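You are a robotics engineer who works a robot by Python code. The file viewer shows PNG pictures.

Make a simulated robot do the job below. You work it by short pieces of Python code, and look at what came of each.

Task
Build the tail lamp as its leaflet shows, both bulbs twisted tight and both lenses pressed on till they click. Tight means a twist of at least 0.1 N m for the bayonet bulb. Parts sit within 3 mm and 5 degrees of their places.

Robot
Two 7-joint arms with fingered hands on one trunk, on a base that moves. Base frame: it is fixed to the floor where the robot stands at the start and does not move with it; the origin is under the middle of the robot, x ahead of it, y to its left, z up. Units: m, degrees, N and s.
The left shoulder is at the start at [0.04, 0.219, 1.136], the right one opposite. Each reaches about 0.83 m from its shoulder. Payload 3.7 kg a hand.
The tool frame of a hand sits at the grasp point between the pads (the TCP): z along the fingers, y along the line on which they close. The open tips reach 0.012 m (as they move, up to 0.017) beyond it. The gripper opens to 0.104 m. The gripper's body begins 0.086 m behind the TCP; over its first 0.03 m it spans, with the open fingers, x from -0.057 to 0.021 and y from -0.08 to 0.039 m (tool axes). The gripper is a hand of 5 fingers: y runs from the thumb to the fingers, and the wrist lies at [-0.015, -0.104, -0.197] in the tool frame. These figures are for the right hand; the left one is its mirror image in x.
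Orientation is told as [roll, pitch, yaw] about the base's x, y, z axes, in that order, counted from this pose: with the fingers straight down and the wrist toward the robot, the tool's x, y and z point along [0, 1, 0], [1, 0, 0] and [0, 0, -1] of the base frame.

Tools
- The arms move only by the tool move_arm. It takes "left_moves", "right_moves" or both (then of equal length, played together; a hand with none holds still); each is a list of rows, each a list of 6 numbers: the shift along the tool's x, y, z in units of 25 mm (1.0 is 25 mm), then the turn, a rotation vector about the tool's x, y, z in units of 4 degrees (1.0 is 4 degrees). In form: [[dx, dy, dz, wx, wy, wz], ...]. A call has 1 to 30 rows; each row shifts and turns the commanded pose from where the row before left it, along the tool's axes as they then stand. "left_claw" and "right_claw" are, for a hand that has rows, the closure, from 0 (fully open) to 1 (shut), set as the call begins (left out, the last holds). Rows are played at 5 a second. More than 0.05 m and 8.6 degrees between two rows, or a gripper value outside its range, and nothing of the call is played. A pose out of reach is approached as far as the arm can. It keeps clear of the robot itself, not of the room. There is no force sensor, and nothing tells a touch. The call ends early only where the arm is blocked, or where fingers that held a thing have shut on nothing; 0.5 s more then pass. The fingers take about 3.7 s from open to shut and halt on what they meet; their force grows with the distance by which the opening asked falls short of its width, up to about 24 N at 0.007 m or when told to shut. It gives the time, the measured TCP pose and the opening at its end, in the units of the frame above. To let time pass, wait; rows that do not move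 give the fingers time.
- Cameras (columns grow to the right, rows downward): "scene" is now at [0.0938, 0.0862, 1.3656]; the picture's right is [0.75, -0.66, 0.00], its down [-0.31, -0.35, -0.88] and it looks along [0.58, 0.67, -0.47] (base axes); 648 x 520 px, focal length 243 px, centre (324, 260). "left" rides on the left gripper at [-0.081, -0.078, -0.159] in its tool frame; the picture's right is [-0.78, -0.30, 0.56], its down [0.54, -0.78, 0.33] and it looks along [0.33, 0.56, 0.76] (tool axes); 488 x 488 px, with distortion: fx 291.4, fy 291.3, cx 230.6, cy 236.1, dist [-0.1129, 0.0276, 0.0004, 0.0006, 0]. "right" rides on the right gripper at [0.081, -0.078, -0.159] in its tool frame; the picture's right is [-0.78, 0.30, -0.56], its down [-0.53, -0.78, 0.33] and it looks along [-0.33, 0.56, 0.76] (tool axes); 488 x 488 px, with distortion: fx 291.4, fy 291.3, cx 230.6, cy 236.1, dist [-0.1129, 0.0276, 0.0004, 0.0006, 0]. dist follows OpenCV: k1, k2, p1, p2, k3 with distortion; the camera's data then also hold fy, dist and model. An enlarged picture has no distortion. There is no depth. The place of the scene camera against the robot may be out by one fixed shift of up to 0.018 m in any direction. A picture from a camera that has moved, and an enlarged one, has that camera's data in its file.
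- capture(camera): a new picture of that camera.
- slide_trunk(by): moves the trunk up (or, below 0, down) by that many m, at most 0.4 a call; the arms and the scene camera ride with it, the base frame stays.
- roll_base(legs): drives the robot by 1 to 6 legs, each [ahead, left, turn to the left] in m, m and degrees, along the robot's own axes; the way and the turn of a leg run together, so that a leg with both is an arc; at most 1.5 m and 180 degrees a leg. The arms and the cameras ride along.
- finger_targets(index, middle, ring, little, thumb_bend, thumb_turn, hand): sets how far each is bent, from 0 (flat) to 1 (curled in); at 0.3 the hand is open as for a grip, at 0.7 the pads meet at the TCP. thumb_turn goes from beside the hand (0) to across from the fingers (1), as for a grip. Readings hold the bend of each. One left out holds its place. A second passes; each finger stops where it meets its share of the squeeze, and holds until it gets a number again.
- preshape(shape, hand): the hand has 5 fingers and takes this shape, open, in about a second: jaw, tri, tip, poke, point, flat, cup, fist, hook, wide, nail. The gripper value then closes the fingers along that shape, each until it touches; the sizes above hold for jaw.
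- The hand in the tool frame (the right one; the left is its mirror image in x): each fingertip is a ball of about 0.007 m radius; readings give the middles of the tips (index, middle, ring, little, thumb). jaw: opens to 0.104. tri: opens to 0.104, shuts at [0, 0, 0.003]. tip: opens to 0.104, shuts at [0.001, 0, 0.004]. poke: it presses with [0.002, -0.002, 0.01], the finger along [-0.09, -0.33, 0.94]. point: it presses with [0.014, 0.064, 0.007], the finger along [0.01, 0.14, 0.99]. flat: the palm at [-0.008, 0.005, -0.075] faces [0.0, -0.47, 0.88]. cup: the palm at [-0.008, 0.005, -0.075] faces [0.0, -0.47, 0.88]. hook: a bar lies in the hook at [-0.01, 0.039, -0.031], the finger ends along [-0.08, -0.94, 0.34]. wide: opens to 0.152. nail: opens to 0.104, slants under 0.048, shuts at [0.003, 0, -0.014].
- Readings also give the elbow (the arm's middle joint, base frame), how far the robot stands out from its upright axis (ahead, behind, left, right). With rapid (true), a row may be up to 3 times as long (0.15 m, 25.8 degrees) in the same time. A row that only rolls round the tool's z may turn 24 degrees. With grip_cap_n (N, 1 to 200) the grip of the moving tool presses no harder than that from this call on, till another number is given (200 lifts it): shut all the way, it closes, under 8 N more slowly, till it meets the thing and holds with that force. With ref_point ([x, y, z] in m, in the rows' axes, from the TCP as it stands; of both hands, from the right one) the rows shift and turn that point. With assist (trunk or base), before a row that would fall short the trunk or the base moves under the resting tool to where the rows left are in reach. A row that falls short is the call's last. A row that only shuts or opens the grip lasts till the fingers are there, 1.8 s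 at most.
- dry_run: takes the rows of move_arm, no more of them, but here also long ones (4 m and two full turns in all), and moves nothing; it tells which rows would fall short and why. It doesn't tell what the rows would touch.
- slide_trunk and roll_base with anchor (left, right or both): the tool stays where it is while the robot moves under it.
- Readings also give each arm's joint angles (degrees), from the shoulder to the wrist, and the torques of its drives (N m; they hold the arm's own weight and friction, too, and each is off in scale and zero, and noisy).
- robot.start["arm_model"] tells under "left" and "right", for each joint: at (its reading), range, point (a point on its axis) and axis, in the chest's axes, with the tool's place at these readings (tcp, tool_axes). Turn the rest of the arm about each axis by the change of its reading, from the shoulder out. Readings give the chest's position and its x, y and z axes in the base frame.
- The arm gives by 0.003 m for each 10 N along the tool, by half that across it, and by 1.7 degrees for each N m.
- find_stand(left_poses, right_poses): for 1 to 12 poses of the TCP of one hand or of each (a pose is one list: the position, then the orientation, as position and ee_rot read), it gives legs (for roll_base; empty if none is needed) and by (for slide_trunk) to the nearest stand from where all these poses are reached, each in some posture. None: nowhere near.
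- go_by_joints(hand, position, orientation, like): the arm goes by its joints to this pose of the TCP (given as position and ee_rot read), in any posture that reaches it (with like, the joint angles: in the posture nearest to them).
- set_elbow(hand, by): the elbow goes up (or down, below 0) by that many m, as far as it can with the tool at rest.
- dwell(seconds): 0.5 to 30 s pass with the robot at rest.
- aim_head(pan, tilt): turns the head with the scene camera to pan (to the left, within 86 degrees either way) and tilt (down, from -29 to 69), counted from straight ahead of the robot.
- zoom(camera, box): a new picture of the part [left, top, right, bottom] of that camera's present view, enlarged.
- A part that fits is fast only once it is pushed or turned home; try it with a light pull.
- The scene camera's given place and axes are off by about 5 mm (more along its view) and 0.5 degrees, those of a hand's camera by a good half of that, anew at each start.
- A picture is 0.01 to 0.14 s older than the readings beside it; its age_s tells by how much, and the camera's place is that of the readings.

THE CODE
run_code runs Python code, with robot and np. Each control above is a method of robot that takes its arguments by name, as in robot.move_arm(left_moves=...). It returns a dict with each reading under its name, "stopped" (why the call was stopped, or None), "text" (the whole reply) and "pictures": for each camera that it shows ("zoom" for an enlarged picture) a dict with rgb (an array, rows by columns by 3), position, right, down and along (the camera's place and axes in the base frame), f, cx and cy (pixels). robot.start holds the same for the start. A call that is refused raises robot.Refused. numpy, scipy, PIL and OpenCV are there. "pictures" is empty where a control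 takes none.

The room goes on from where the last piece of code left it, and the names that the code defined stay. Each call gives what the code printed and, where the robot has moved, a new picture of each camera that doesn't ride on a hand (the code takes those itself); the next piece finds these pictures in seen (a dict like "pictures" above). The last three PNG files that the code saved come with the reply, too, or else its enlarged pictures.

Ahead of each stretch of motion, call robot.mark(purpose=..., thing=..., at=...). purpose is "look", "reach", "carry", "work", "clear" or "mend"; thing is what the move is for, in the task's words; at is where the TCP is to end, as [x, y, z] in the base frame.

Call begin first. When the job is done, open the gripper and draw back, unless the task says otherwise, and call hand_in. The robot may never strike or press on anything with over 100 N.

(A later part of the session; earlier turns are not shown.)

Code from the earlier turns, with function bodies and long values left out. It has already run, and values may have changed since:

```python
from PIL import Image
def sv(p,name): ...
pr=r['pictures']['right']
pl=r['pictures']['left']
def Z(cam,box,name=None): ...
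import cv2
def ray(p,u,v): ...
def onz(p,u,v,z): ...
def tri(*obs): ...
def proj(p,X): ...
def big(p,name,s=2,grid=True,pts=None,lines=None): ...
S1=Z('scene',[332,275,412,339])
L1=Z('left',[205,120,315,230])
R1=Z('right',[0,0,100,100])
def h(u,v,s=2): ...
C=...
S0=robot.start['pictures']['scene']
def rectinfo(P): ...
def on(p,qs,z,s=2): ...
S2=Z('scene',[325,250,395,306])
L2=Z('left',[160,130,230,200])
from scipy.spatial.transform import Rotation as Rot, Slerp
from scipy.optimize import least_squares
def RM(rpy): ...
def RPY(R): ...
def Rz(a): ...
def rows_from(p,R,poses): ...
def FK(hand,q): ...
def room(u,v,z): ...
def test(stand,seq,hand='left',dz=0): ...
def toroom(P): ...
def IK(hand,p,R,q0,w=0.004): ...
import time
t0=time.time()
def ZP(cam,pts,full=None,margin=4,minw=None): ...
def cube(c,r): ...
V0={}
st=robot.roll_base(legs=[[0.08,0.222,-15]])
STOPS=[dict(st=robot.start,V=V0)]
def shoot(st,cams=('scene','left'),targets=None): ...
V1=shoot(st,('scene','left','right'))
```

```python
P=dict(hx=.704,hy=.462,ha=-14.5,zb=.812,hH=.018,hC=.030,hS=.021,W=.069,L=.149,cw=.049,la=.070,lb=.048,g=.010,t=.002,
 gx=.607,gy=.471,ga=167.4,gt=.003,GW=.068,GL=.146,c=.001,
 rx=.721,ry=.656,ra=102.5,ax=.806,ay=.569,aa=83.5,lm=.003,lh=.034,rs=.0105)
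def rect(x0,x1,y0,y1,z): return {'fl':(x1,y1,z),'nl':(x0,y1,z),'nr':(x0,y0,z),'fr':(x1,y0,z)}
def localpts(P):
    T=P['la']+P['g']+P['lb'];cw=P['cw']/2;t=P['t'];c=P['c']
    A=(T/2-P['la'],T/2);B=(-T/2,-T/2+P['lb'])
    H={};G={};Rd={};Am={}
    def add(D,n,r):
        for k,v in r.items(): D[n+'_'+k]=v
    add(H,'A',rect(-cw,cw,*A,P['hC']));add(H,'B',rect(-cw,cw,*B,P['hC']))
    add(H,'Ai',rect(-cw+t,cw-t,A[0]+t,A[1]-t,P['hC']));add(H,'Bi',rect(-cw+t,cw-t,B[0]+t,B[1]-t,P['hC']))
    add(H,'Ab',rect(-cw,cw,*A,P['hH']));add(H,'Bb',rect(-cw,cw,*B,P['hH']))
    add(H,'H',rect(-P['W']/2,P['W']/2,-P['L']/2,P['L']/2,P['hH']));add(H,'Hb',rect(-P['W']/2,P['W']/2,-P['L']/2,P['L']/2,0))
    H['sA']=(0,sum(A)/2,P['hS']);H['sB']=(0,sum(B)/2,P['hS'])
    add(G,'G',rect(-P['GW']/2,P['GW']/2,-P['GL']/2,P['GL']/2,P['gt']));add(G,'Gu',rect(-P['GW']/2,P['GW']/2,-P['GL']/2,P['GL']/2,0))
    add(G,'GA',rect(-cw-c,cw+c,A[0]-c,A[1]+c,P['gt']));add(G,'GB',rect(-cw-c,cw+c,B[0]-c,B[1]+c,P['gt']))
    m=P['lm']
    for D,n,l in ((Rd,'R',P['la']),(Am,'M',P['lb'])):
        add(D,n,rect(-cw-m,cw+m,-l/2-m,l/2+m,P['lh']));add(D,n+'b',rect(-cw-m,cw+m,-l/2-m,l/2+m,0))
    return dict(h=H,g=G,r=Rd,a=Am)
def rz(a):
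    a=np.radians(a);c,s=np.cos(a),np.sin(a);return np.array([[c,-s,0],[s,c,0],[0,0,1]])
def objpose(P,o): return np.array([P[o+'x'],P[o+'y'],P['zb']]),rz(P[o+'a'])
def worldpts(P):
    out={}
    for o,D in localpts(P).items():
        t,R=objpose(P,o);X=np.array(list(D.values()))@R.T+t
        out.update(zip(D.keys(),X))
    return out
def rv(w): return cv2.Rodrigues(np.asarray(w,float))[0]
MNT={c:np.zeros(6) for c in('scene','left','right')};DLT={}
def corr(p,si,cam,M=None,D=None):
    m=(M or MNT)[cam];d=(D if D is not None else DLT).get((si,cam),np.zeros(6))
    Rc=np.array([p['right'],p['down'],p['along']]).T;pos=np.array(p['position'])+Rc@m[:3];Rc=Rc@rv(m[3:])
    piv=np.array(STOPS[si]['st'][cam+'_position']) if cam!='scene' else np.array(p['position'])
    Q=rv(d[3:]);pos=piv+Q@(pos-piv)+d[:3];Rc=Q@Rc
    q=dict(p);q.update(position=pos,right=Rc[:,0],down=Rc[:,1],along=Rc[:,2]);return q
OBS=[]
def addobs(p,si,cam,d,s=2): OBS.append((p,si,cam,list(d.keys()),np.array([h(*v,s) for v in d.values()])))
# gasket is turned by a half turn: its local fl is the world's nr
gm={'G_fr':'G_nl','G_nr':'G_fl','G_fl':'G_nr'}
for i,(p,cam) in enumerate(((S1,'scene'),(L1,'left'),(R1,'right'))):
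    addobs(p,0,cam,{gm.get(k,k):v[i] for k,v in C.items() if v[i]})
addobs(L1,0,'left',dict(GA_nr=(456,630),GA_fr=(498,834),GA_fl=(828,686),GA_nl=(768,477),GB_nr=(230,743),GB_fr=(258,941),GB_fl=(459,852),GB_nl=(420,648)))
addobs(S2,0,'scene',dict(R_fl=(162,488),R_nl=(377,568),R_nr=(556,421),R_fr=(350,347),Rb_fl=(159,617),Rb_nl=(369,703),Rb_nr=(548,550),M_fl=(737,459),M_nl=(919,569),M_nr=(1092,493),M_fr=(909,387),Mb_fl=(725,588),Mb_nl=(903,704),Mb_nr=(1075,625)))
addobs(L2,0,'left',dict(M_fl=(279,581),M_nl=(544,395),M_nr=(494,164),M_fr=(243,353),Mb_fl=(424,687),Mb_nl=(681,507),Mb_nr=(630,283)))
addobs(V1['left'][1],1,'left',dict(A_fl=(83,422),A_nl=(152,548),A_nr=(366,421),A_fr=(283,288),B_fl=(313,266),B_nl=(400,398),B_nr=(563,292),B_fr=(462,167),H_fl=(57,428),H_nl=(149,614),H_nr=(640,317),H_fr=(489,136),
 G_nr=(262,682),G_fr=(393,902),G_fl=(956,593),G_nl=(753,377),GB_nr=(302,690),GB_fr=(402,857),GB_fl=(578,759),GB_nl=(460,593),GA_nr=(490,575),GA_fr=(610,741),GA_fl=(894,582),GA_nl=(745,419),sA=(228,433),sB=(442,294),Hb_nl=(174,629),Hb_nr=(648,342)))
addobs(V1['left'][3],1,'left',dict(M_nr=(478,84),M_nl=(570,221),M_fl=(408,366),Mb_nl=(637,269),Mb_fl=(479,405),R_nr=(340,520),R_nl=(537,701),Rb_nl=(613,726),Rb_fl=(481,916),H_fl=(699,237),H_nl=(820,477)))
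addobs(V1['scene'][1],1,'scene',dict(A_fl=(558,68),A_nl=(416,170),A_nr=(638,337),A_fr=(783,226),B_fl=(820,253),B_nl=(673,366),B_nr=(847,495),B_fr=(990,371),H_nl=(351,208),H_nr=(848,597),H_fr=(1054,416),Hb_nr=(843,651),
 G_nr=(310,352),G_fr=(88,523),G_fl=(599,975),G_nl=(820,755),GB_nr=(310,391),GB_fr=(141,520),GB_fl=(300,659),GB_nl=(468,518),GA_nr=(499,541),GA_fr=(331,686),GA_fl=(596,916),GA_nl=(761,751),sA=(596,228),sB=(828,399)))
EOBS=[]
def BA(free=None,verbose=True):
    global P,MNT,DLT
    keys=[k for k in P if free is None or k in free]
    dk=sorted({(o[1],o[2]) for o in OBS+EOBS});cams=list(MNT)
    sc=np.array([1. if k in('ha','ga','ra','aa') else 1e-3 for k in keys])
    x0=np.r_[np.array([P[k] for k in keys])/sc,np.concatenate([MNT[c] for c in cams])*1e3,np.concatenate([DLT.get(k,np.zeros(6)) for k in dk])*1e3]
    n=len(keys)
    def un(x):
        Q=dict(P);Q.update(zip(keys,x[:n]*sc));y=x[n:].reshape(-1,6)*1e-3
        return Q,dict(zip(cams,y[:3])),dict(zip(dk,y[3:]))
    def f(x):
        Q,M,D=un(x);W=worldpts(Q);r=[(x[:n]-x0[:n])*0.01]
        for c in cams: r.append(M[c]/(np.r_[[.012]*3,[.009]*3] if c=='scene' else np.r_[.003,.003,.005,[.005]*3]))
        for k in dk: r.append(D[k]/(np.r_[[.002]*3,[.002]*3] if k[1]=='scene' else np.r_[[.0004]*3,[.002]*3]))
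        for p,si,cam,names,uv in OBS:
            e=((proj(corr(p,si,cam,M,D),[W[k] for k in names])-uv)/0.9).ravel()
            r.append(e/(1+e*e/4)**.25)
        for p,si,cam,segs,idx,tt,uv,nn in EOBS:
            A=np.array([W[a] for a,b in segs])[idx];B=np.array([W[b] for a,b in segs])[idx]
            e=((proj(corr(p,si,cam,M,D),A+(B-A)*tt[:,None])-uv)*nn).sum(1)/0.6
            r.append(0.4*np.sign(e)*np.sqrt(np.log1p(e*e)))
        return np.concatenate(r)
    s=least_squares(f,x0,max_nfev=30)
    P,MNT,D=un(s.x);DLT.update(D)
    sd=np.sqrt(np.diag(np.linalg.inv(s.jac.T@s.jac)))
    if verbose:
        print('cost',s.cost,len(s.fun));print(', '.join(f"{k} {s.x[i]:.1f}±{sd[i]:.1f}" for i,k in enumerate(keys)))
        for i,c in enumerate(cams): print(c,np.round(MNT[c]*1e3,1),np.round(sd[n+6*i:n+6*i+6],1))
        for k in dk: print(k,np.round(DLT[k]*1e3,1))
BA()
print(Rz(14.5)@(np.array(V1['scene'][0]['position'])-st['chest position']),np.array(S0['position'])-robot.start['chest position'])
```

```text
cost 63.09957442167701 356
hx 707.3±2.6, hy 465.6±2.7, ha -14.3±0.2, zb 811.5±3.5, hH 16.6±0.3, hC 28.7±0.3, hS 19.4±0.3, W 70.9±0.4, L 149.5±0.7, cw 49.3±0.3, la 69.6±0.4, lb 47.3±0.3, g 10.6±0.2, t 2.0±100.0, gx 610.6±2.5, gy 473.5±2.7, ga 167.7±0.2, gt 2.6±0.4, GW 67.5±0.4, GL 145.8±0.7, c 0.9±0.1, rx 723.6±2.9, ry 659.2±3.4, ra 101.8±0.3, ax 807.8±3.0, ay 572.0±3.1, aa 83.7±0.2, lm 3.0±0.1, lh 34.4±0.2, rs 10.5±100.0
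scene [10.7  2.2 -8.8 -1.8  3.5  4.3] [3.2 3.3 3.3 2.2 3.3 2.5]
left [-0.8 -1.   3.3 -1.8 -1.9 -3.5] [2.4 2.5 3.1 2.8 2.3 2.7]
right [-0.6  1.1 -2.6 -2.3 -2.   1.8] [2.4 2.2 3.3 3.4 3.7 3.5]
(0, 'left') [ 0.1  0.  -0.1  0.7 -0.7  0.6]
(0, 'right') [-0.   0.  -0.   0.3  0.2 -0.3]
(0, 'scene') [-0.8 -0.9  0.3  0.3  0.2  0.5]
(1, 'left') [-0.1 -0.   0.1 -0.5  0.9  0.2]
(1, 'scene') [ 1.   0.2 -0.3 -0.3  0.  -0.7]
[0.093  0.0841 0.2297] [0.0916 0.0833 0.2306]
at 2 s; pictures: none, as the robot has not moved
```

```python
CMD=[np.array(st['left_position']),RM([0,0,-15.03])]
LOG=[]
def path(p0,R0_,wps,vmax=0.03,wmax=7.5,nmin=2,blend=0.3):
    # wps: list of (pos,R); smooth, corner-rounded path sampled in rows
    pts=[np.array(p0,float)]+[np.array(w[0],float) for w in wps];Rs=[R0_]+[w[1] for w in wps]
    L=[max(np.linalg.norm(pts[i+1]-pts[i])/vmax,np.degrees(Rot.from_matrix(Rs[i].T@Rs[i+1]).magnitude())/wmax,1e-3) for i in range(len(wps))]
    cum=np.r_[0,np.cumsum(L)];T=cum[-1];sl=Slerp(cum,Rot.from_matrix(np.array(Rs)));pts=np.array(pts)
    n=max(nmin,int(np.ceil(T)))
    while True:
        w=np.array([min(1,(i+1)/2.5,(n-i)/3.) for i in range(n)])
        if (w/w.sum()*T).max()<=1.0001: break
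        n+=1
    ss=np.clip(np.cumsum(w)/w.sum()*T,0,T);out=[]
    f=lambda s:np.array([np.interp(s,cum,pts[:,k]) for k in range(3)])
    for s in ss:
        q=f(s)
        for i in range(1,len(wps)):
            b=blend*min(L[i-1],L[i])
            if abs(s-cum[i])<b:
                t=(s-cum[i]+b)/(2*b);q=(1-t)**2*f(cum[i]-b)+2*t*(1-t)*pts[i]+t*t*f(cum[i]+b)
        out.append((q,sl(s).as_matrix()))
    return out
def show(r):
    print('t',r['time_s'],'stopped',r['stopped'],'| pos',r['left_position'],'rot',r['left_ee_rot'],'gap',r['left_finger_gap'])
    print('  read-cmd mm',np.round((np.array(r['left_position'])-CMD[0])*1e3,1),'deg',np.round(Rot.from_matrix(RM(r['left_ee_rot'])@CMD[1].T).as_rotvec(degrees=True),2),'chest z',r['chest position'][2])
    print('  q',r['left_joint angles'],'tau',r['left_joint torques']);print('  bend',r['left_bend'],'tips',r['left_fingertips'])
def play(poses,claw=None,cap=None,check=True,quiet=False,**kw):
    global st
    for i in range(0,len(poses),30):
        ps=poses[i:i+30];rows=rows_from(CMD[0],CMD[1],ps)
        if check:
            d=robot.dry_run(left_moves=rows)['text']
            if not d.startswith('every row'): raise RuntimeError(d)
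        a=dict(left_moves=rows,**kw)
        if claw is not None: a['left_claw']=float(claw)
        if cap is not None: a['grip_cap_n']=cap
        st=robot.move_arm(**a);CMD[0],CMD[1]=ps[-1][0].copy(),ps[-1][1].copy()
        LOG.append((CMD[0].copy(),CMD[1].copy(),{k:v for k,v in st.items() if k!='pictures'}))
        if not quiet: show(st)
        if st['stopped']: print(st['text']); raise RuntimeError('stopped')
    return st
def go(*wps,claw=None,cap=None,quiet=False,**kw): return play(path(CMD[0],CMD[1],list(wps),**kw),claw,cap,quiet=quiet)
def mark(purpose,thing,at): robot.mark(purpose=purpose,thing=thing,at=[round(float(x),4) for x in at])
def up(p,d): return np.array(p)+[0,0,d]
W=worldpts(P);gbar=(W['GA_nr']+W['GA_fr']+W['GB_nl']+W['GB_fl'])/4;print(gbar)
mark('reach','gasket',gbar)
st=robot.preshape(shape='nail',hand='left');show(st)
go(([0.602,0.513,0.945],RM([0,0,40])),claw=0.81)
print(st['text'])
V2=shoot(st)
big(V2['left'][0],'a.png');big(corr(V2['left'][1],2,'left'),'b.png',pts=list(W.values()))
```

```text
[0.613  0.4844 0.8141]
t 3.2 stopped None | pos [0.5843, 0.5535, 1.0591] rot [-0.1, 0.1, -15.0] gap 0.0974
  read-cmd mm [-1.7 -2.5  1.4] deg [-0.07  0.12  0.03] chest z 1.1352
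  q [-15.6, 77.3, 51.3, 116.0, 82.2, -91.6, 15.9] tau [4.04, 13.53, 5.12, -0.83, -0.23, 0.79, 0.02]
  bend [0.31, 0.9, 0.92, 0.92, 0.3, 0.97] tips [[0.0, 0.0584, 0.0024], [0.0091, -0.0045, -0.0435], [0.0262, -0.0082, -0.05], [0.0366, -0.0097, -0.0549], [0.0003, -0.0593, 0.0022]]
t 6.5 stopped None | pos [0.6002, 0.5083, 0.9469] rot [0.2, 0.2, 39.9] gap 0.0195
  read-cmd mm [-1.8 -4.7  1.9] deg [ 0.02  0.28 -0.1 ] chest z 1.1352
  q [-32.3, 103.7, 28.3, 127.3, 60.0, -86.8, 103.1] tau [6.78, 9.03, 5.52, -1.33, -0.74, -0.06, 0.03]
  bend [0.72, 0.93, 0.95, 0.96, 0.5, 1.0] tips [[-0.0025, 0.0167, -0.0138], [0.0091, -0.004, -0.047], [0.0256, -0.0073, -0.0546], [0.0359, -0.0092, -0.0619], [-0.0027, -0.0186, -0.0151]]
time_s: 6.5
left_position: [0.6002, 0.5083, 0.9469]
left_ee_rot: [0.2, 0.2, 39.9]
left_finger_gap: 0.0195
left_shape: nail
left_bend: [0.72, 0.93, 0.95, 0.96, 0.5, 1.0]
left_fingertips: [[-0.0025, 0.0167, -0.0138], [0.0091, -0.004, -0.047], [0.0256, -0.0073, -0.0546], [0.0359, -0.0092, -0.0619], [-0.0027, -0.0186, -0.0151]]
left_joint angles: [-32.3, 103.7, 28.3, 127.3, 60.0, -86.8, 103.1]
left_joint torques: [6.78, 9.03, 5.52, -1.33, -0.74, -0.06, 0.03]
left_elbow: [0.3438, 0.6919, 1.1983]
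right_position: [0.4682, 0.1633, 1.0949]
right_ee_rot: [-0.1, 0.3, -15.1]
right_finger_gap: 0.1036
right_shape: jaw
right_bend: [0.3, 0.3, 0.3, 0.3, 0.3, 0.97]
right_fingertips: [[0.0051, 0.0581, 0.0025], [-0.0107, 0.0592, 0.0041], [-0.0281, 0.0595, 0.0007], [-0.0436, 0.0567, -0.0193], [0.0007, -0.0595, 0.0018]]
right_joint angles: [114.1, 8.9, -79.1, 114.3, -98.1, 103.1, -76.8]
right_joint torques: [12.58, 2.11, 5.19, -2.82, -0.7, 0.23, 0.02]
right_elbow: [0.3591, -0.1169, 1.2684]
left joints allow a turn about the tool's z of: [250.0, -90.0]
trunk travel left (down, up): [-0.373, 0.098]
robot x, y, heading: [0.1132, 0.2088, -15.1]
stands out: [0.437, 0.361, 0.602, 0.311]
chest position: [0.1117, 0.2108, 1.1352]
chest axes: [[0.9653, -0.2613, -0.0012], [0.2612, 0.9653, -0.002], [0.0017, 0.0016, 1.0]]
head pan, tilt: [48.9, 27.8]
at 7 s; pictures: scene, a.png, b.png
```

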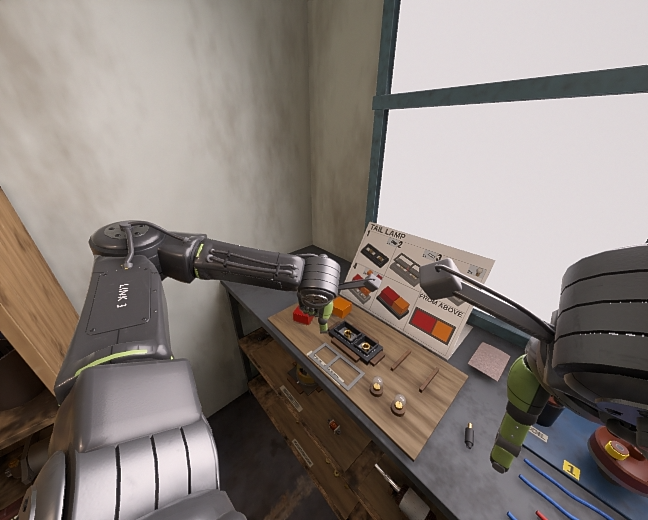

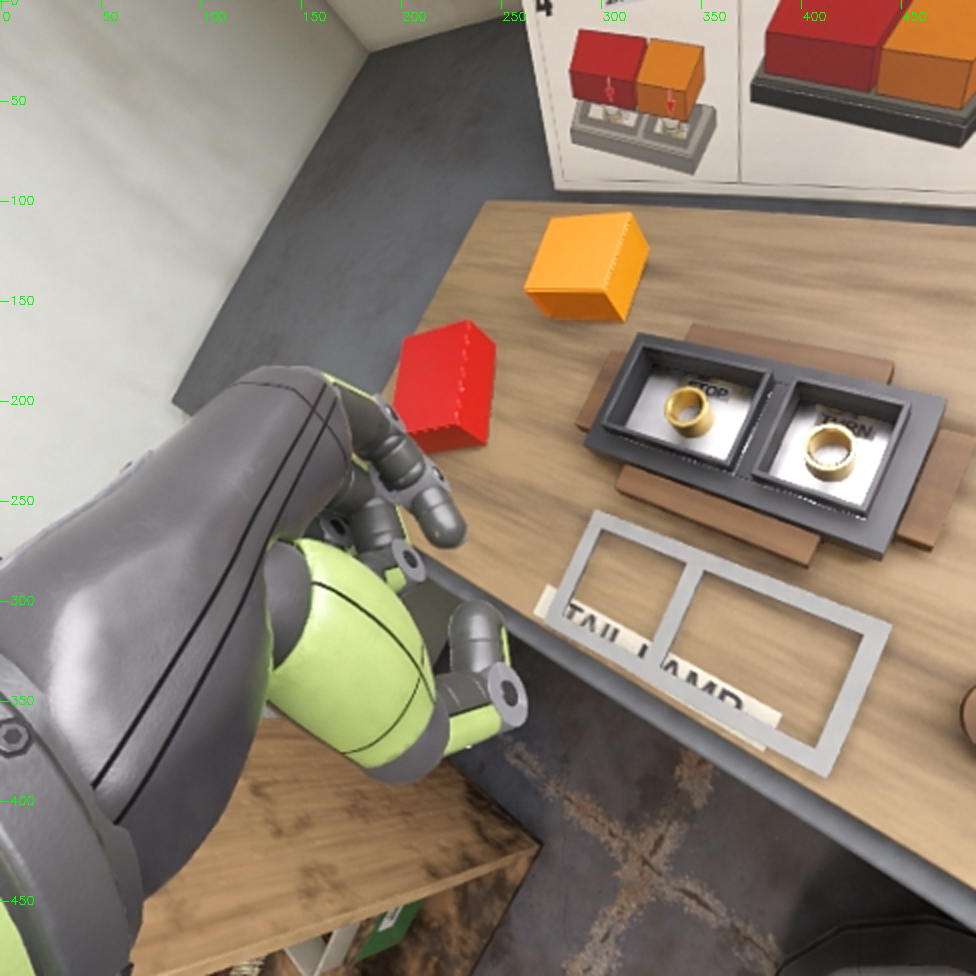

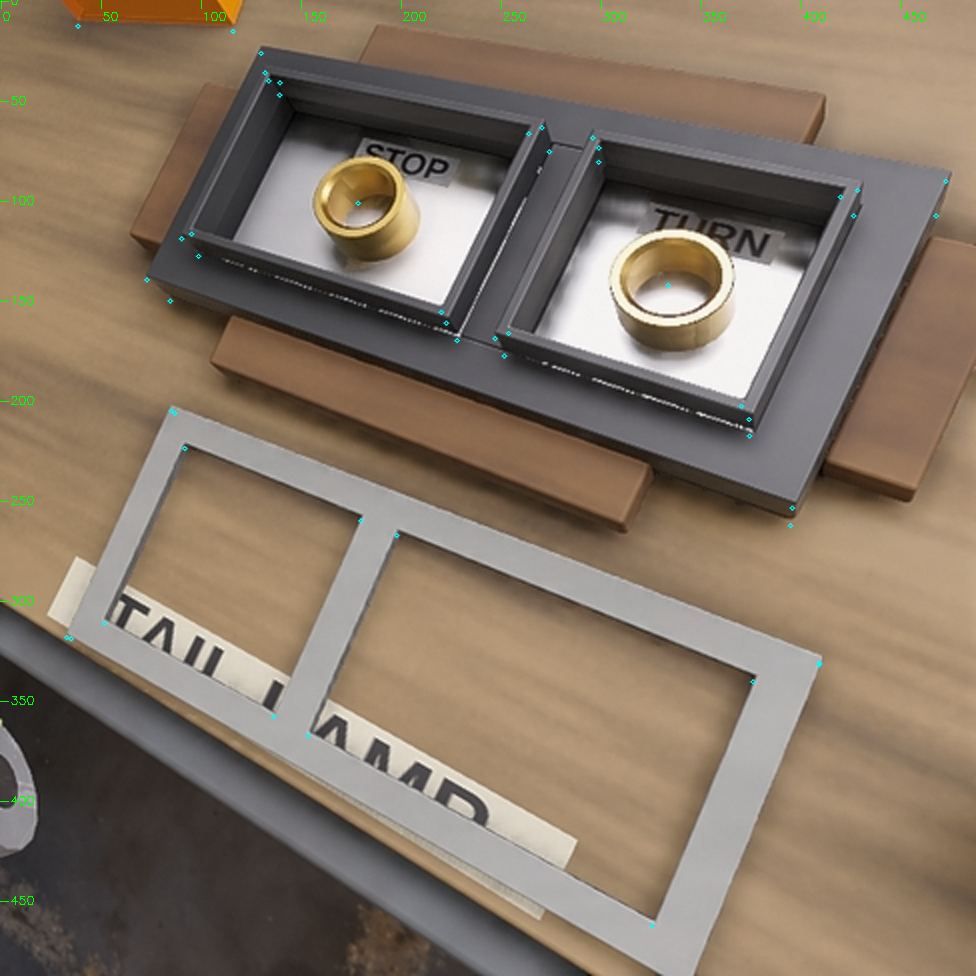

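```python
from scipy.ndimage import map_coordinates,gaussian_filter
import inspect
cs=['fl','nl','nr','fr']
def loop(n): return [(f'{n}_{cs[i]}',f'{n}_{cs[(i+1)%4]}') for i in range(4)]
def vert(a,b): return [(f'{a}_{c}',f'{b}_{c}') for c in cs]
SEG=dict(h=loop('A')+loop('B')+loop('Ai')+loop('Bi')+loop('H')+vert('A','Ab')+vert('B','Bb')+vert('H','Hb'),g=loop('G')+loop('GA')+loop('GB'),
 r=loop('R')+loop('Rb')+vert('R','Rb'),a=loop('M')+loop('Mb')+vert('M','Mb'))
def boxes(P,objs,poses={}):
    Lp=localpts(P);B=[]
    for o in objs:
        t,R=poses.get(o) or objpose(P,o);D=Lp[o]
        if o=='h':
            B.append((t,R,D['Hb_nr'],D['H_fl']));B.append((t,R,D['Ab_nr'],D['A_fl']));B.append((t,R,D['Bb_nr'],D['B_fl']))
        if o=='r': B.append((t,R,D['Rb_nr'],D['R_fl']))
        if o=='a': B.append((t,R,D['Mb_nr'],D['M_fl']))
        if o=='g':
            x0,y0,_=D['G_nr'];x1,y1,z=D['G_fl'];xi=D['GA_fl'][0]
            for lo,hi in (((x0,y0),(-xi,y1)),((xi,y0),(x1,y1)),((x0,D['GA_fl'][1]),(x1,y1)),((x0,y0),(x1,D['GB_nr'][1])),((x0,D['GB_fl'][1]),(x1,D['GA_nr'][1]))): B.append((t,R,(*lo,0),(*hi,z)))
    return B
def visible(cpos,X,B,eps=2e-4):
    ok=np.ones(len(X),bool)
    for t,R,lo,hi in B:
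        o=(cpos-t)@R;d=(X-t)@R-o;d[np.abs(d)<1e-9]=1e-9
        a=(np.array(lo)+eps-o)/d;b=(np.array(hi)-eps-o)/d
        tn=np.minimum(a,b).max(1);tf=np.maximum(a,b).min(1)
        ok&=~((tn<tf)&(tn<1)&(tf>0))
    return ok
def findedges(pc,W,segs,B,rad=3,step=14,thr=4,mask=None):
    im=gaussian_filter(np.asarray(pc['rgb'],float),(0.8,0.8,0));Hh,Ww=im.shape[:2]
    idx=[];tt=[];uv=[];nn=[];ds=np.arange(-rad-1,rad+1.01,0.25)
    for i,(a,b) in enumerate(segs):
        A,Bq=W[a],W[b];qa,qb=proj(pc,[A,Bq]);l=np.linalg.norm(qb-qa)
        if l<14 or l>5000: continue
        n=int(np.clip(l/step,2,14));ts=np.linspace(5/l+.02,1-5/l-.02,n);X=A+(Bq-A)*ts[:,None];q=proj(pc,X);e=(qb-qa)/l;nv=np.array([-e[1],e[0]])
        ok=visible(np.array(pc['position']),X,B)&(q[:,0]>rad+4)&(q[:,0]<Ww-rad-5)&(q[:,1]>rad+4)&(q[:,1]<Hh-rad-5)
        for t,c in zip(ts[ok],q[ok]):
            if mask is not None and mask[int(c[1]),int(c[0])]: continue
            G=c+ds[:,None,None]*nv+np.arange(-3,4)[None,:,None]*e
            pr_=np.stack([map_coordinates(im[...,k],[G[...,1],G[...,0]],order=1).mean(1) for k in range(3)],1)
            g=np.linalg.norm(pr_[4:]-pr_[:-4],axis=1);dd=ds[2:-2];g=gaussian_filter(g,1.5)
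            pk=[j for j in range(1,len(g)-1) if g[j]>=g[j-1] and g[j]>g[j+1] and g[j]>thr]
            if not pk: continue
            j=max(pk,key=lambda j:g[j]**.5*np.exp(-.5*(dd[j]/(rad*.6))**2))
            d=dd[j]+0.25*0.5*(g[j-1]-g[j+1])/(g[j-1]-2*g[j]+g[j+1])
            idx.append(i);tt.append(t);uv.append(c+d*nv);nn.append(nv)
    return np.array(idx,int),np.array(tt),np.array(uv).reshape(-1,2),np.array(nn).reshape(-1,2)
def BA(free=None,verbose=True):
    global P,MNT,DLT
    keys=[k for k in P if free is None or k in free]
    dk=sorted({(o[1],o[2]) for o in OBS+EOBS});cams=list(MNT)
    sc=np.array([1. if k in('ha','ga','ra','aa') else 1e-3 for k in keys])
    x0=np.r_[np.array([P[k] for k in keys])/sc,np.concatenate([MNT[c] for c in cams])*1e3,np.concatenate([DLT.get(k,np.zeros(6)) for k in dk])*1e3]
    n=len(keys)
    def un(x):
        Q=dict(P);Q.update(zip(keys,x[:n]*sc));y=x[n:].reshape(-1,6)*1e-3
        return Q,dict(zip(cams,y[:3])),dict(zip(dk,y[3:]))
    def f(x):
        Q,M,D=un(x);W=worldpts(Q);r=[(x[:n]-x0[:n])*0.01]
        for c in cams: r.append(M[c]/(np.r_[[.012]*3,[.009]*3] if c=='scene' else np.r_[.002,.002,.003,[.004]*3]))
        for k in dk: r.append(D[k]/(np.r_[[.0015]*3,[.002]*3] if k[1]=='scene' else np.r_[[.001]*3,[.002]*3]))
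        for p,si,cam,names,uv in OBS:
            e=((proj(corr(p,si,cam,M,D),[W[k] for k in names])-uv)/1.2).ravel()
            r.append(e/(1+e*e/4)**.25)
        for p,si,cam,segs,idx,tt,uv,nn in EOBS:
            A=np.array([W[a] for a,b in segs])[idx];B=np.array([W[b] for a,b in segs])[idx]
            e=((proj(corr(p,si,cam,M,D),A+(B-A)*tt[:,None])-uv)*nn).sum(1)/0.6
            r.append(0.6*np.sign(e)*np.sqrt(np.log1p(e*e)))
        return np.concatenate(r)
    s=least_squares(f,x0,max_nfev=15,ftol=1e-5)
    P,MNT,D=un(s.x);DLT.update(D)
    sd=np.sqrt(np.diag(np.linalg.inv(s.jac.T@s.jac)))
    if verbose:
        print('cost',s.cost,len(s.fun));print(', '.join(f"{k} {s.x[i]:.1f}±{sd[i]:.1f}" for i,k in enumerate(keys)))
        for i,c in enumerate(cams): print(c,np.round(MNT[c]*1e3,1),np.round(sd[n+6*i:n+6*i+6],1))
        for k in dk: print(k,np.round(DLT[k]*1e3,1))
addobs(V2['left'][1],2,'left',dict(H_fl=(262,46),H_fr=(950,171),H_nr=(796,503),H_nl=(147,274),A_fr=(544,119),B_fr=(862,181),B_nr=(753,413),G_nr=(171,406),G_nl=(822,656),GA_nl=(757,675),GA_fl=(654,921),GB_nr=(184,443)))
BA(verbose=False)
EP=[(S1,0,'scene','hgra'),(L1,0,'left','hg'),(R1,0,'right','hg'),(S2,0,'scene','hra'),(L2,0,'left','ha'),(V1['left'][1],1,'left','hg'),(V1['scene'][1],1,'scene','hg'),(V1['scene'][3],1,'scene','ra'),(V2['left'][1],2,'left','hg'),(V2['left'][3],2,'left','hra')]
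def refit(rad=3,n=1):
    global EOBS
    for i in range(n):
        W=worldpts(P);B=boxes(P,'hgra');EOBS=[]
        for p,si,cam,objs in EP:
            segs=sum((SEG[o] for o in objs),[]);e=findedges(corr(p,si,cam),W,segs,B,rad)
            if len(e[0]): EOBS.append((p,si,cam,segs,*e))
        BA(verbose=i==n-1)
def overlay(pc,W,segs,name,e=None,s=2):
    big(pc,name,s,lines=[[W[a],W[b]] for a,b in segs] if e is None else None,pts=[W[a] for a,b in segs])
    if e is not None:
        im=np.array(Image.open(name))
        for q in e[2]: cv2.circle(im,tuple(np.round(((q+.5)*s-.5)*16).astype(int).tolist()),20,(255,0,255),-1,cv2.LINE_AA,4)
        Image.fromarray(im).save(name)
t0=time.time();refit(3,2);print(time.time()-t0)
W=worldpts(P)
for nm,i in (('a.png',-2),('b.png',-1),('c.png',-4)):
    o=EOBS[i];overlay(corr(*o[:3]),W,o[3],nm,o[4:])
```

```text
cost 146.80318704662523 2663
hx 707.9±1.4, hy 466.0±1.2, ha -14.3±0.1, zb 810.1±2.4, hH 17.3±0.2, hC 29.3±0.2, hS 19.9±0.3, W 71.6±0.3, L 149.9±0.5, cw 49.9±0.2, la 69.9±0.2, lb 47.8±0.2, g 10.2±0.1, t 2.2±0.0, gx 611.1±1.3, gy 474.0±1.2, ga 167.7±0.1, gt 3.4±0.2, GW 67.9±0.2, GL 145.9±0.5, c 0.8±0.0, rx 724.3±1.5, ry 659.5±1.5, ra 101.6±0.2, ax 808.7±1.7, ay 572.5±1.4, aa 83.4±0.2, lm 2.9±0.0, lh 34.8±0.1, rs 10.5±100.0
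scene [ 7.7  2.7 -7.6 -2.   6.6  2.3] [1.9 2.1 2.3 1.6 2.5 1.9]
left [-0.5 -1.   4.4 -2.9 -2.3 -1.9] [1.4 1.2 1.8 1.8 1.5 2.1]
right [-0.4 -0.2 -2.9 -3.8 -1.6  0.4] [1.6 1.6 2.1 2.5 2.5 2.5]
(0, 'left') [ 0.6 -0.   0.2  0.6 -0.7  0.3]
(0, 'right') [-0.2  0.2  0.2  0.   0.9 -0.5]
(0, 'scene') [-1.  -0.4 -0.1  0.3  0.   0.1]
(1, 'left') [-0.1 -0.2  0.2 -0.7  0.1  0.5]
(1, 'scene') [ 1.  -0.1  0.1 -0.4  0.1 -0.5]
(2, 'left') [-0.4  0.3 -0.6 -0.4  1.2  0.3]
2.274627447128296
at 7 s; pictures: a.png, b.png, c.png
```

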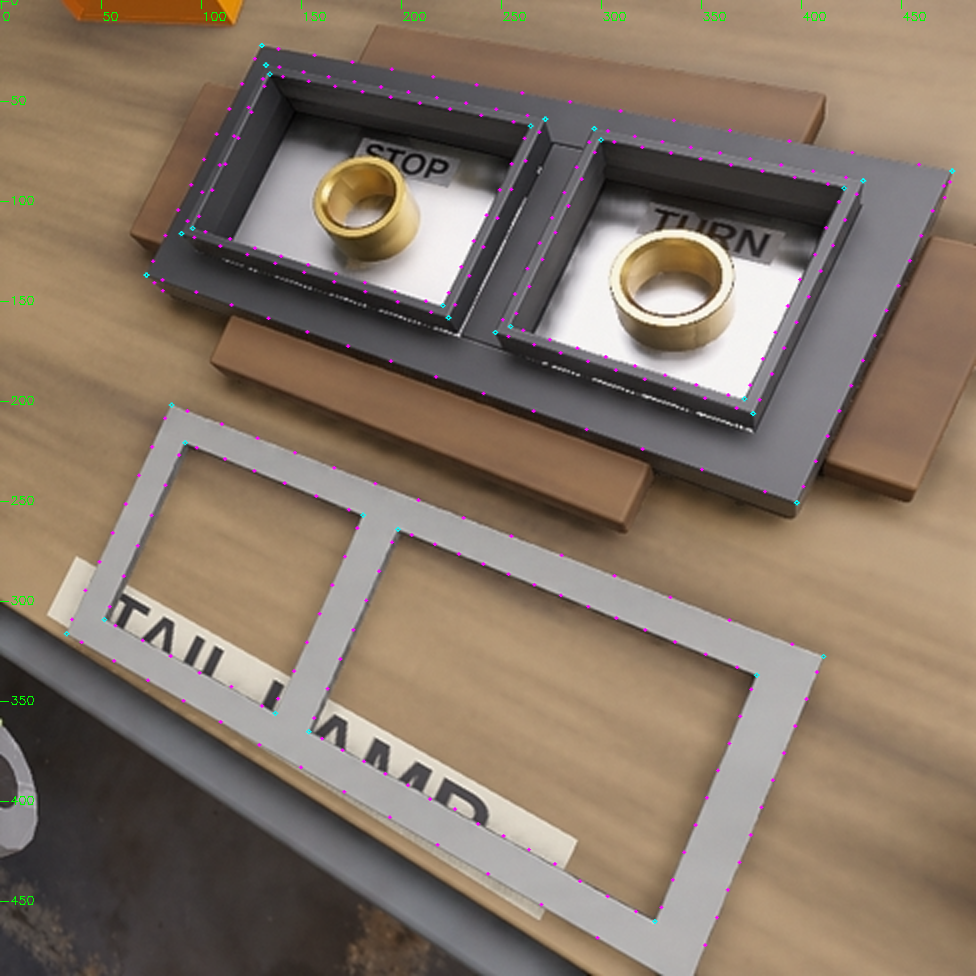

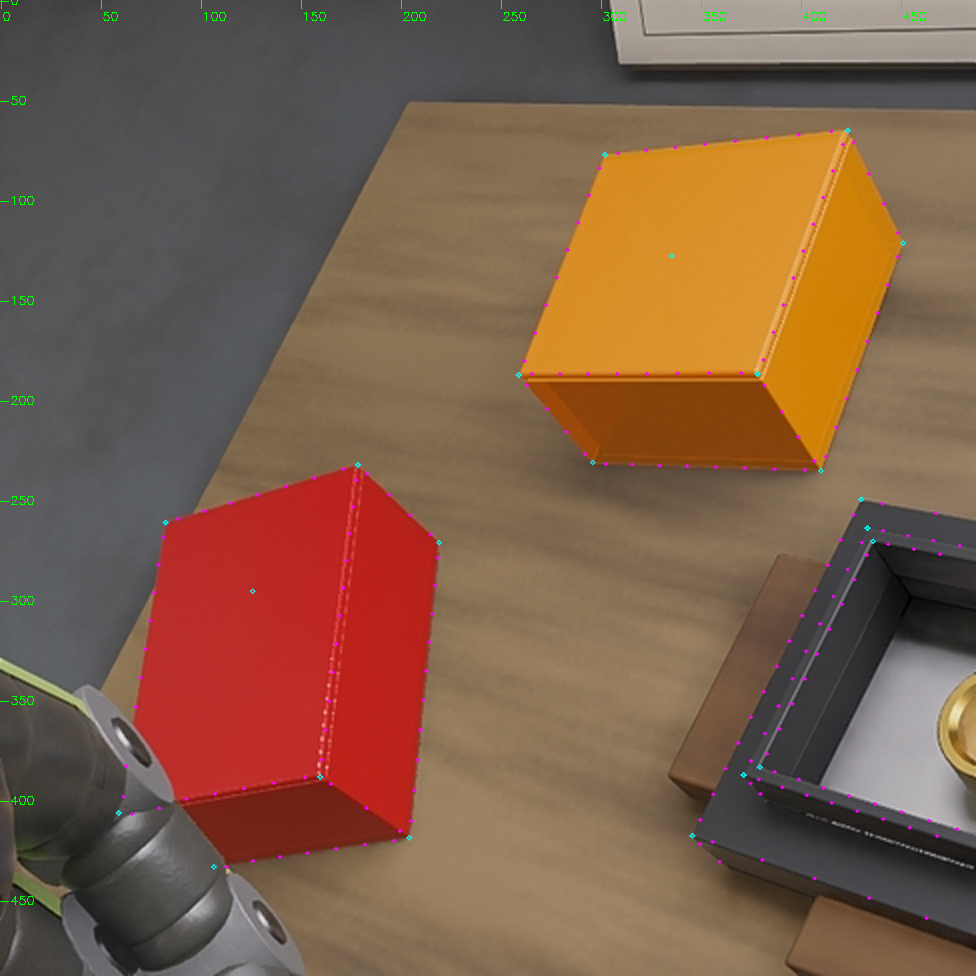

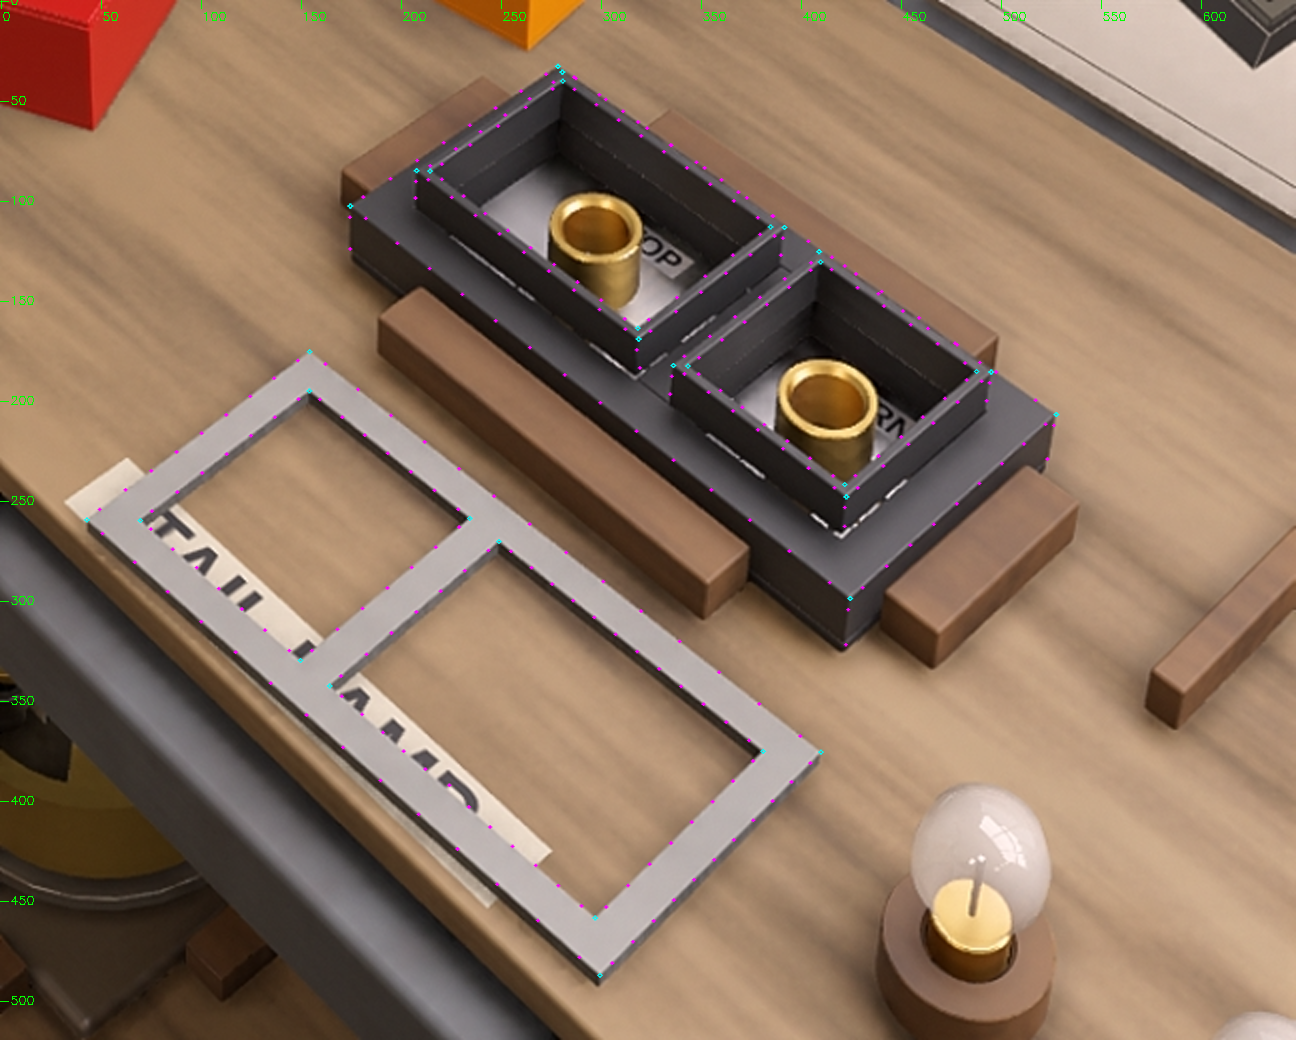

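```python
CMD[0]=CMD[0]+np.array([-1.7,-3.3,1.3])*1e-3
W=worldpts(P);gbar=(W['GA_nr']+W['GA_fr']+W['GB_nl']+W['GB_fl'])/4;print(gbar)
Rg=RM([0,0,P['ga']-90]);mid=np.array([-0.0026,-0.0005,-0.0145])
tg=gbar-Rg@mid;tg[2]=P['zb']-0.007;print(tg)
mark('reach','gasket',tg)
go((up(tg,.05),RM([0,0,P['ga']-93])),(up(tg,.017),Rg))
V3=shoot(st,targets=[cube(room(.52,.62,.83),[.08,.08,.015]),cube(gbar,.025),cube(room(.565,.63,.83),[.035,.075,.01]),cube(room(.58,.79,.83),[.09,.07,.02])])
big(corr(V3['left'][1],3,'left'),'a.png',pts=list(W.values()));big(V3['left'][2],'b.png');big(corr(V3['scene'][1],3,'scene'),'c.png',pts=list(W.values()))
```

```text
[0.6134 0.4848 0.8136]
[0.611  0.4858 0.8031]
t 8.5 stopped None | pos [0.6116, 0.4872, 0.8208] rot [0.2, 0.1, 77.5] gap 0.0195
  read-cmd mm [0.6 1.4 0.7] deg [-0.05  0.22 -0.24] chest z 1.1354
  q [-63.8, 132.4, 29.8, 109.5, 74.3, -78.8, 153.0] tau [11.4, 3.99, 4.07, -1.89, -0.34, -0.54, 0.0]
  bend [0.72, 0.93, 0.95, 0.96, 0.5, 1.0] tips [[-0.0025, 0.0167, -0.0138], [0.0091, -0.004, -0.047], [0.0256, -0.0073, -0.0546], [0.0359, -0.0092, -0.0619], [-0.0027, -0.0186, -0.0151]]
at 9 s; pictures: scene, a.png, b.png, c.png
```

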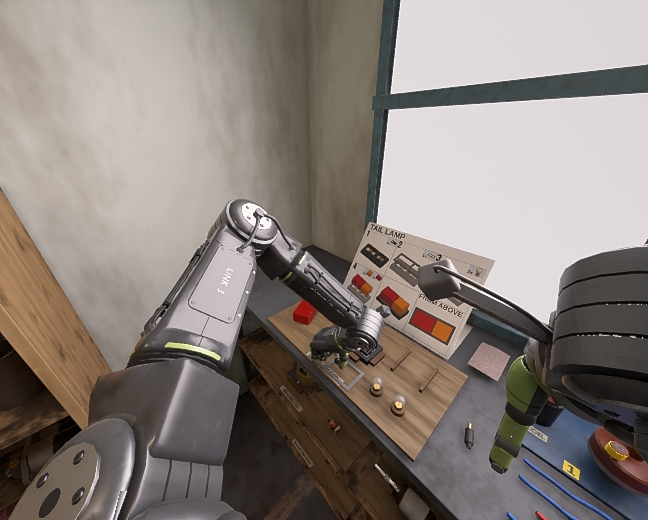

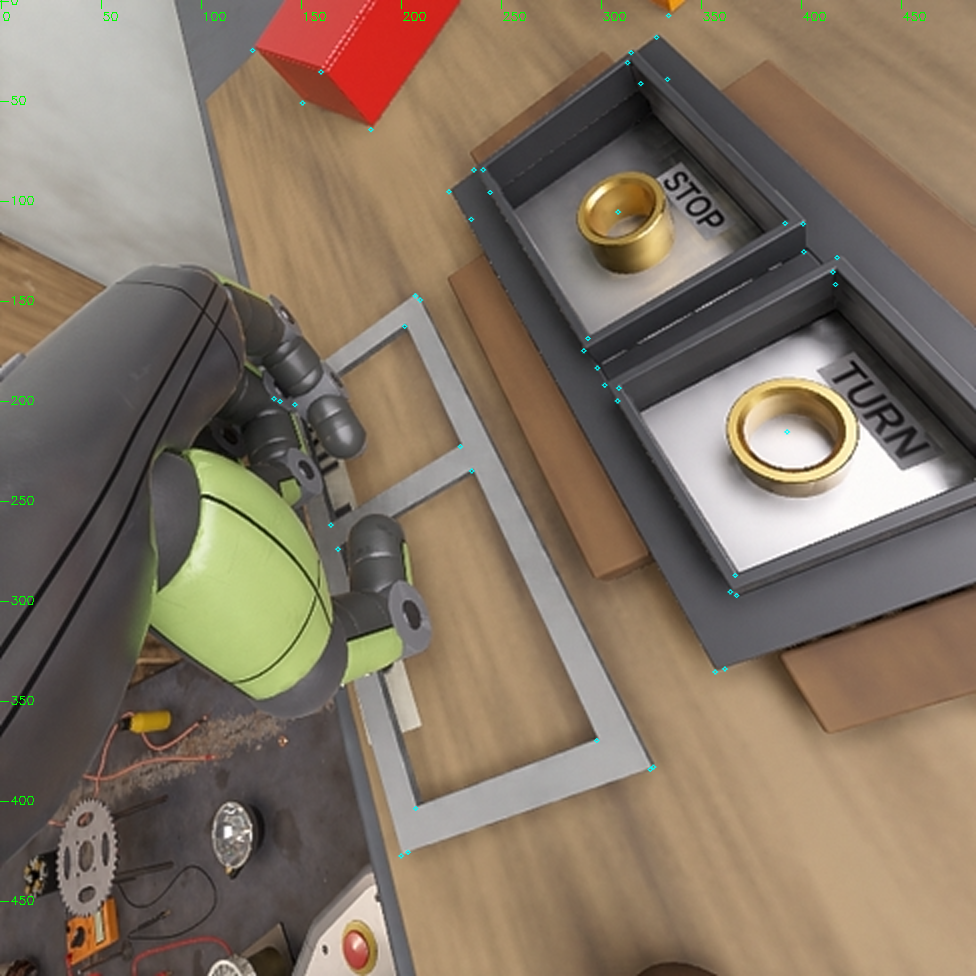

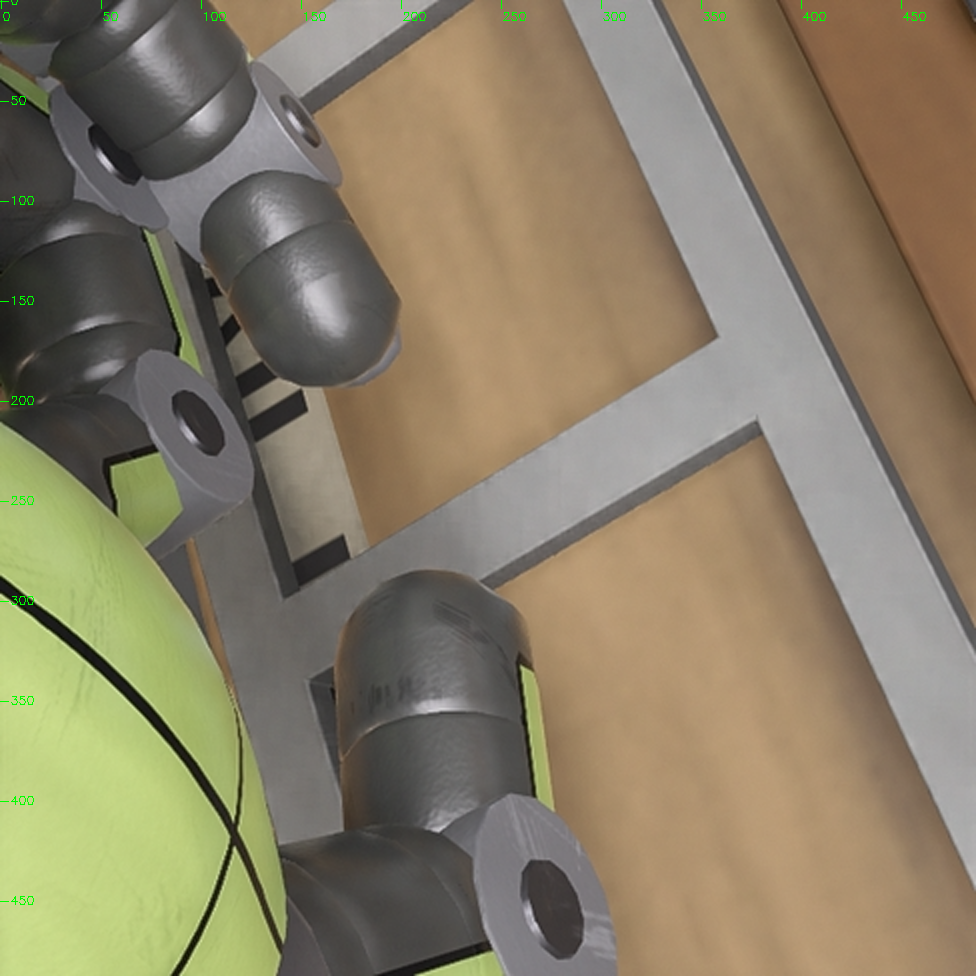

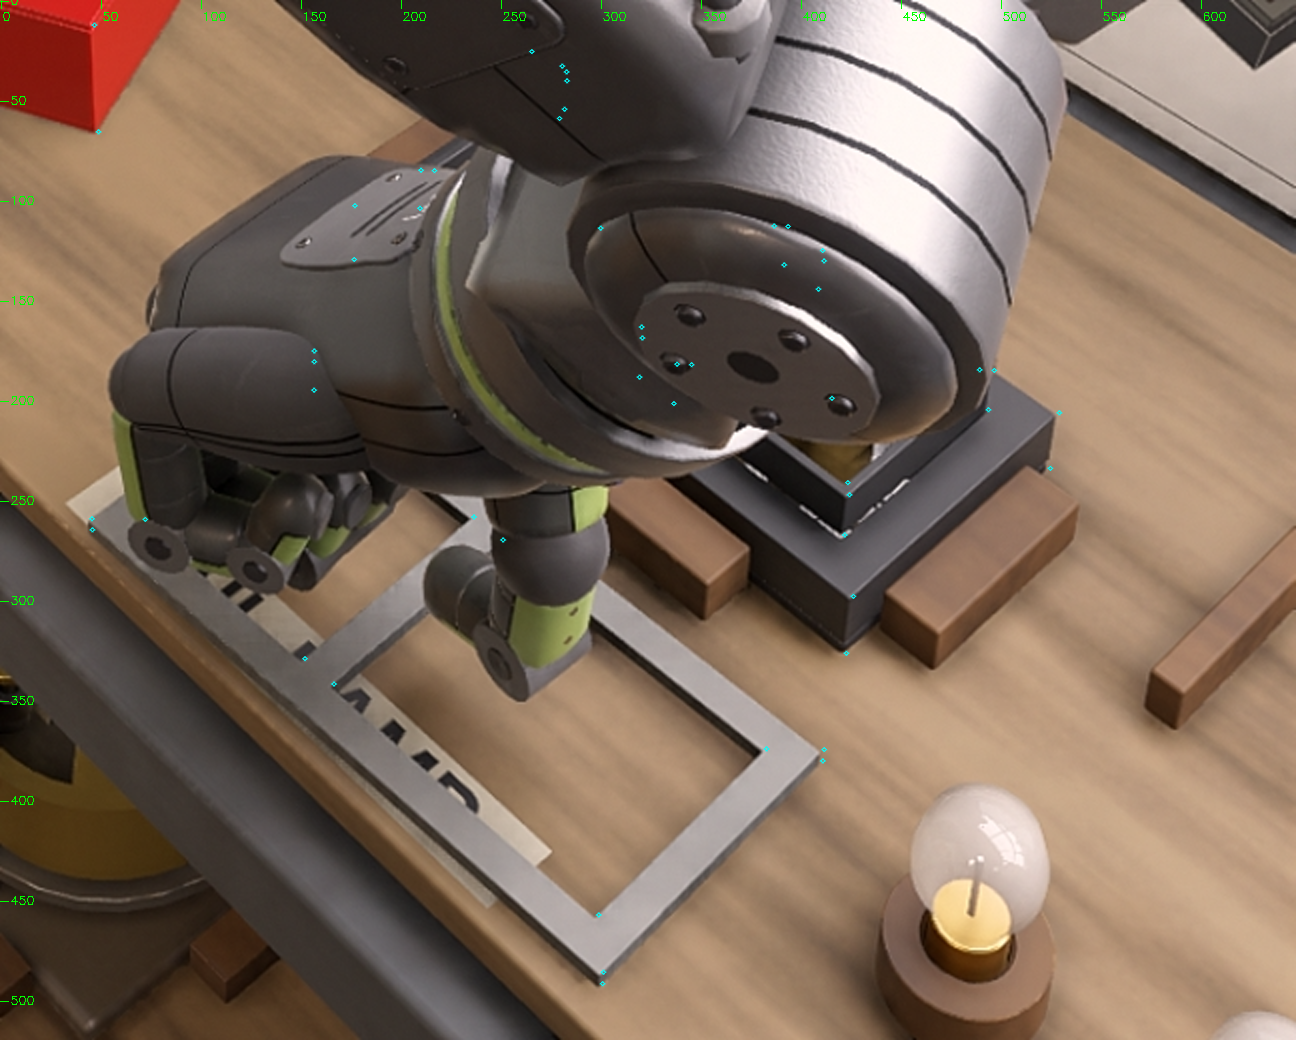

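```python
def polymask(p,poly,s=2):
    m=np.zeros(p['rgb'].shape[:2],np.uint8);cv2.fillPoly(m,[(np.array(poly)/s).astype(np.int32)],1);return m>0
V3['left'][1]['mask']=polymask(V3['left'][1],[(0,340),(150,250),(290,280),(380,430),(370,470),(330,480),(335,520),(410,505),(445,630),(350,720),(280,735),(150,680),(0,880)])
def refit(rad=3,n=1,free=None):
    global EOBS
    for i in range(n):
        W=worldpts(P);EOBS=[]
        for p,si,cam,objs in EP:
            B=boxes(P,p.get('occ','hgra'))
            segs=sum((SEG[o] for o in objs),[]);e=findedges(corr(p,si,cam),W,segs,B,rad,mask=p.get('mask'))
            if len(e[0]): EOBS.append((p,si,cam,segs,*e))
        BA(free,verbose=i==n-1)
addobs(V3['left'][1],3,'left',dict(G_fl=(404,856),G_nl=(654,765),G_nr=(417,294),H_nr=(722,671),H_fl=(660,34),H_nl=(451,189),sA=(621,208),sB=(792,430)))
addobs(V3['left'][2],3,'left',dict(GB_nl=(719,337),GA_nr=(759,417),GB_fl=(285,598),GA_fr=(309,677)))
BA(verbose=False)
EP+=[(V3['left'][1],3,'left','hg'),(V3['left'][3],3,'left','h'),(V3['left'][4],3,'left','ra')]
refit(3,2)
def toolpose(si):
    s=STOPS[si]['st'];d=DLT.get((si,'left'),np.zeros(6))
    return np.array(s['left_position'])+d[:3],rv(d[3:])@RM(s['left_ee_rot'])
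def ballcirc(pc,c,r):
    d=c-np.array(pc['position']);d/=np.linalg.norm(d);a=np.cross(d,[0,0,1.]);a/=np.linalg.norm(a);b=np.cross(d,a)
    th=np.linspace(0,2*np.pi,49)[:,None];return c+r*(np.cos(th)*a+np.sin(th)*b)
tp,tR=toolpose(3);tips=np.array(st['left_fingertips'])@tR.T+tp;print(tp,RPY(tR),CMD[0],tips)
pc=corr(V3['left'][2],3,'left');W=worldpts(P)
big(pc,'a.png',lines=[ballcirc(pc,tips[0],.0075),ballcirc(pc,tips[4],.0083)],pts=list(W.values()))
o=EOBS[-2];overlay(corr(*o[:3]),W,o[3],'b.png',o[4:])
o=EOBS[-1];overlay(corr(*o[:3]),W,o[3],'c.png',o[4:])
```

```text
cost 183.92204515143675 3235
hx 708.2±1.0, hy 466.3±0.9, ha -14.3±0.1, zb 809.9±2.2, hH 17.4±0.2, hC 29.5±0.2, hS 20.0±0.3, W 71.6±0.2, L 149.9±0.4, cw 50.0±0.1, la 69.9±0.2, lb 47.8±0.1, g 10.1±0.1, t 2.3±0.0, gx 611.4±0.8, gy 474.3±0.8, ga 167.7±0.1, gt 3.5±0.2, GW 67.9±0.2, GL 145.9±0.4, c 0.8±0.0, rx 724.7±1.0, ry 659.8±1.0, ra 101.6±0.2, ax 809.2±1.1, ay 572.8±1.0, aa 83.4±0.2, lm 2.9±0.0, lh 34.8±0.1, rs 10.5±100.0
scene [ 7.4  2.6 -7.2 -2.   7.   2.1] [1.8 2.1 2.2 1.6 2.5 1.9]
left [-0.7 -0.9  4.8 -2.8 -2.3 -2.4] [1.3 1.  1.6 1.7 1.4 2. ]
right [-0.4 -0.4 -2.9 -3.7 -1.6  0.4] [1.6 1.5 2.  2.4 2.5 2.5]
(0, 'left') [ 0.6 -0.   0.3  0.5 -0.7 -0.1]
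(0, 'right') [-0.1  0.2  0.2  0.   0.9 -0.5]
(0, 'scene') [-1.  -0.3 -0.   0.1  0.   0.1]
(1, 'left') [-0.1 -0.2  0.2 -0.4 -0.2  0.1]
(1, 'scene') [ 1.  -0.1  0.  -0.2  0.  -0.4]
(2, 'left') [-0.1  0.2 -0.7 -0.5  0.8 -0.3]
(3, 'left') [-0.2 -0.  -0.1 -0.4  0.1  1.5]
[0.6114 0.4872 0.8207] [ 0.1997  0.1206 77.5839] [0.611  0.4858 0.8201] [[0.6174 0.5029 0.8344]
 [0.6018 0.4853 0.8677]
 [0.585  0.4856 0.8754]
 [0.5746 0.486  0.8827]
 [0.6101 0.4684 0.8358]]
at 9 s; pictures: a.png, b.png, c.png
```

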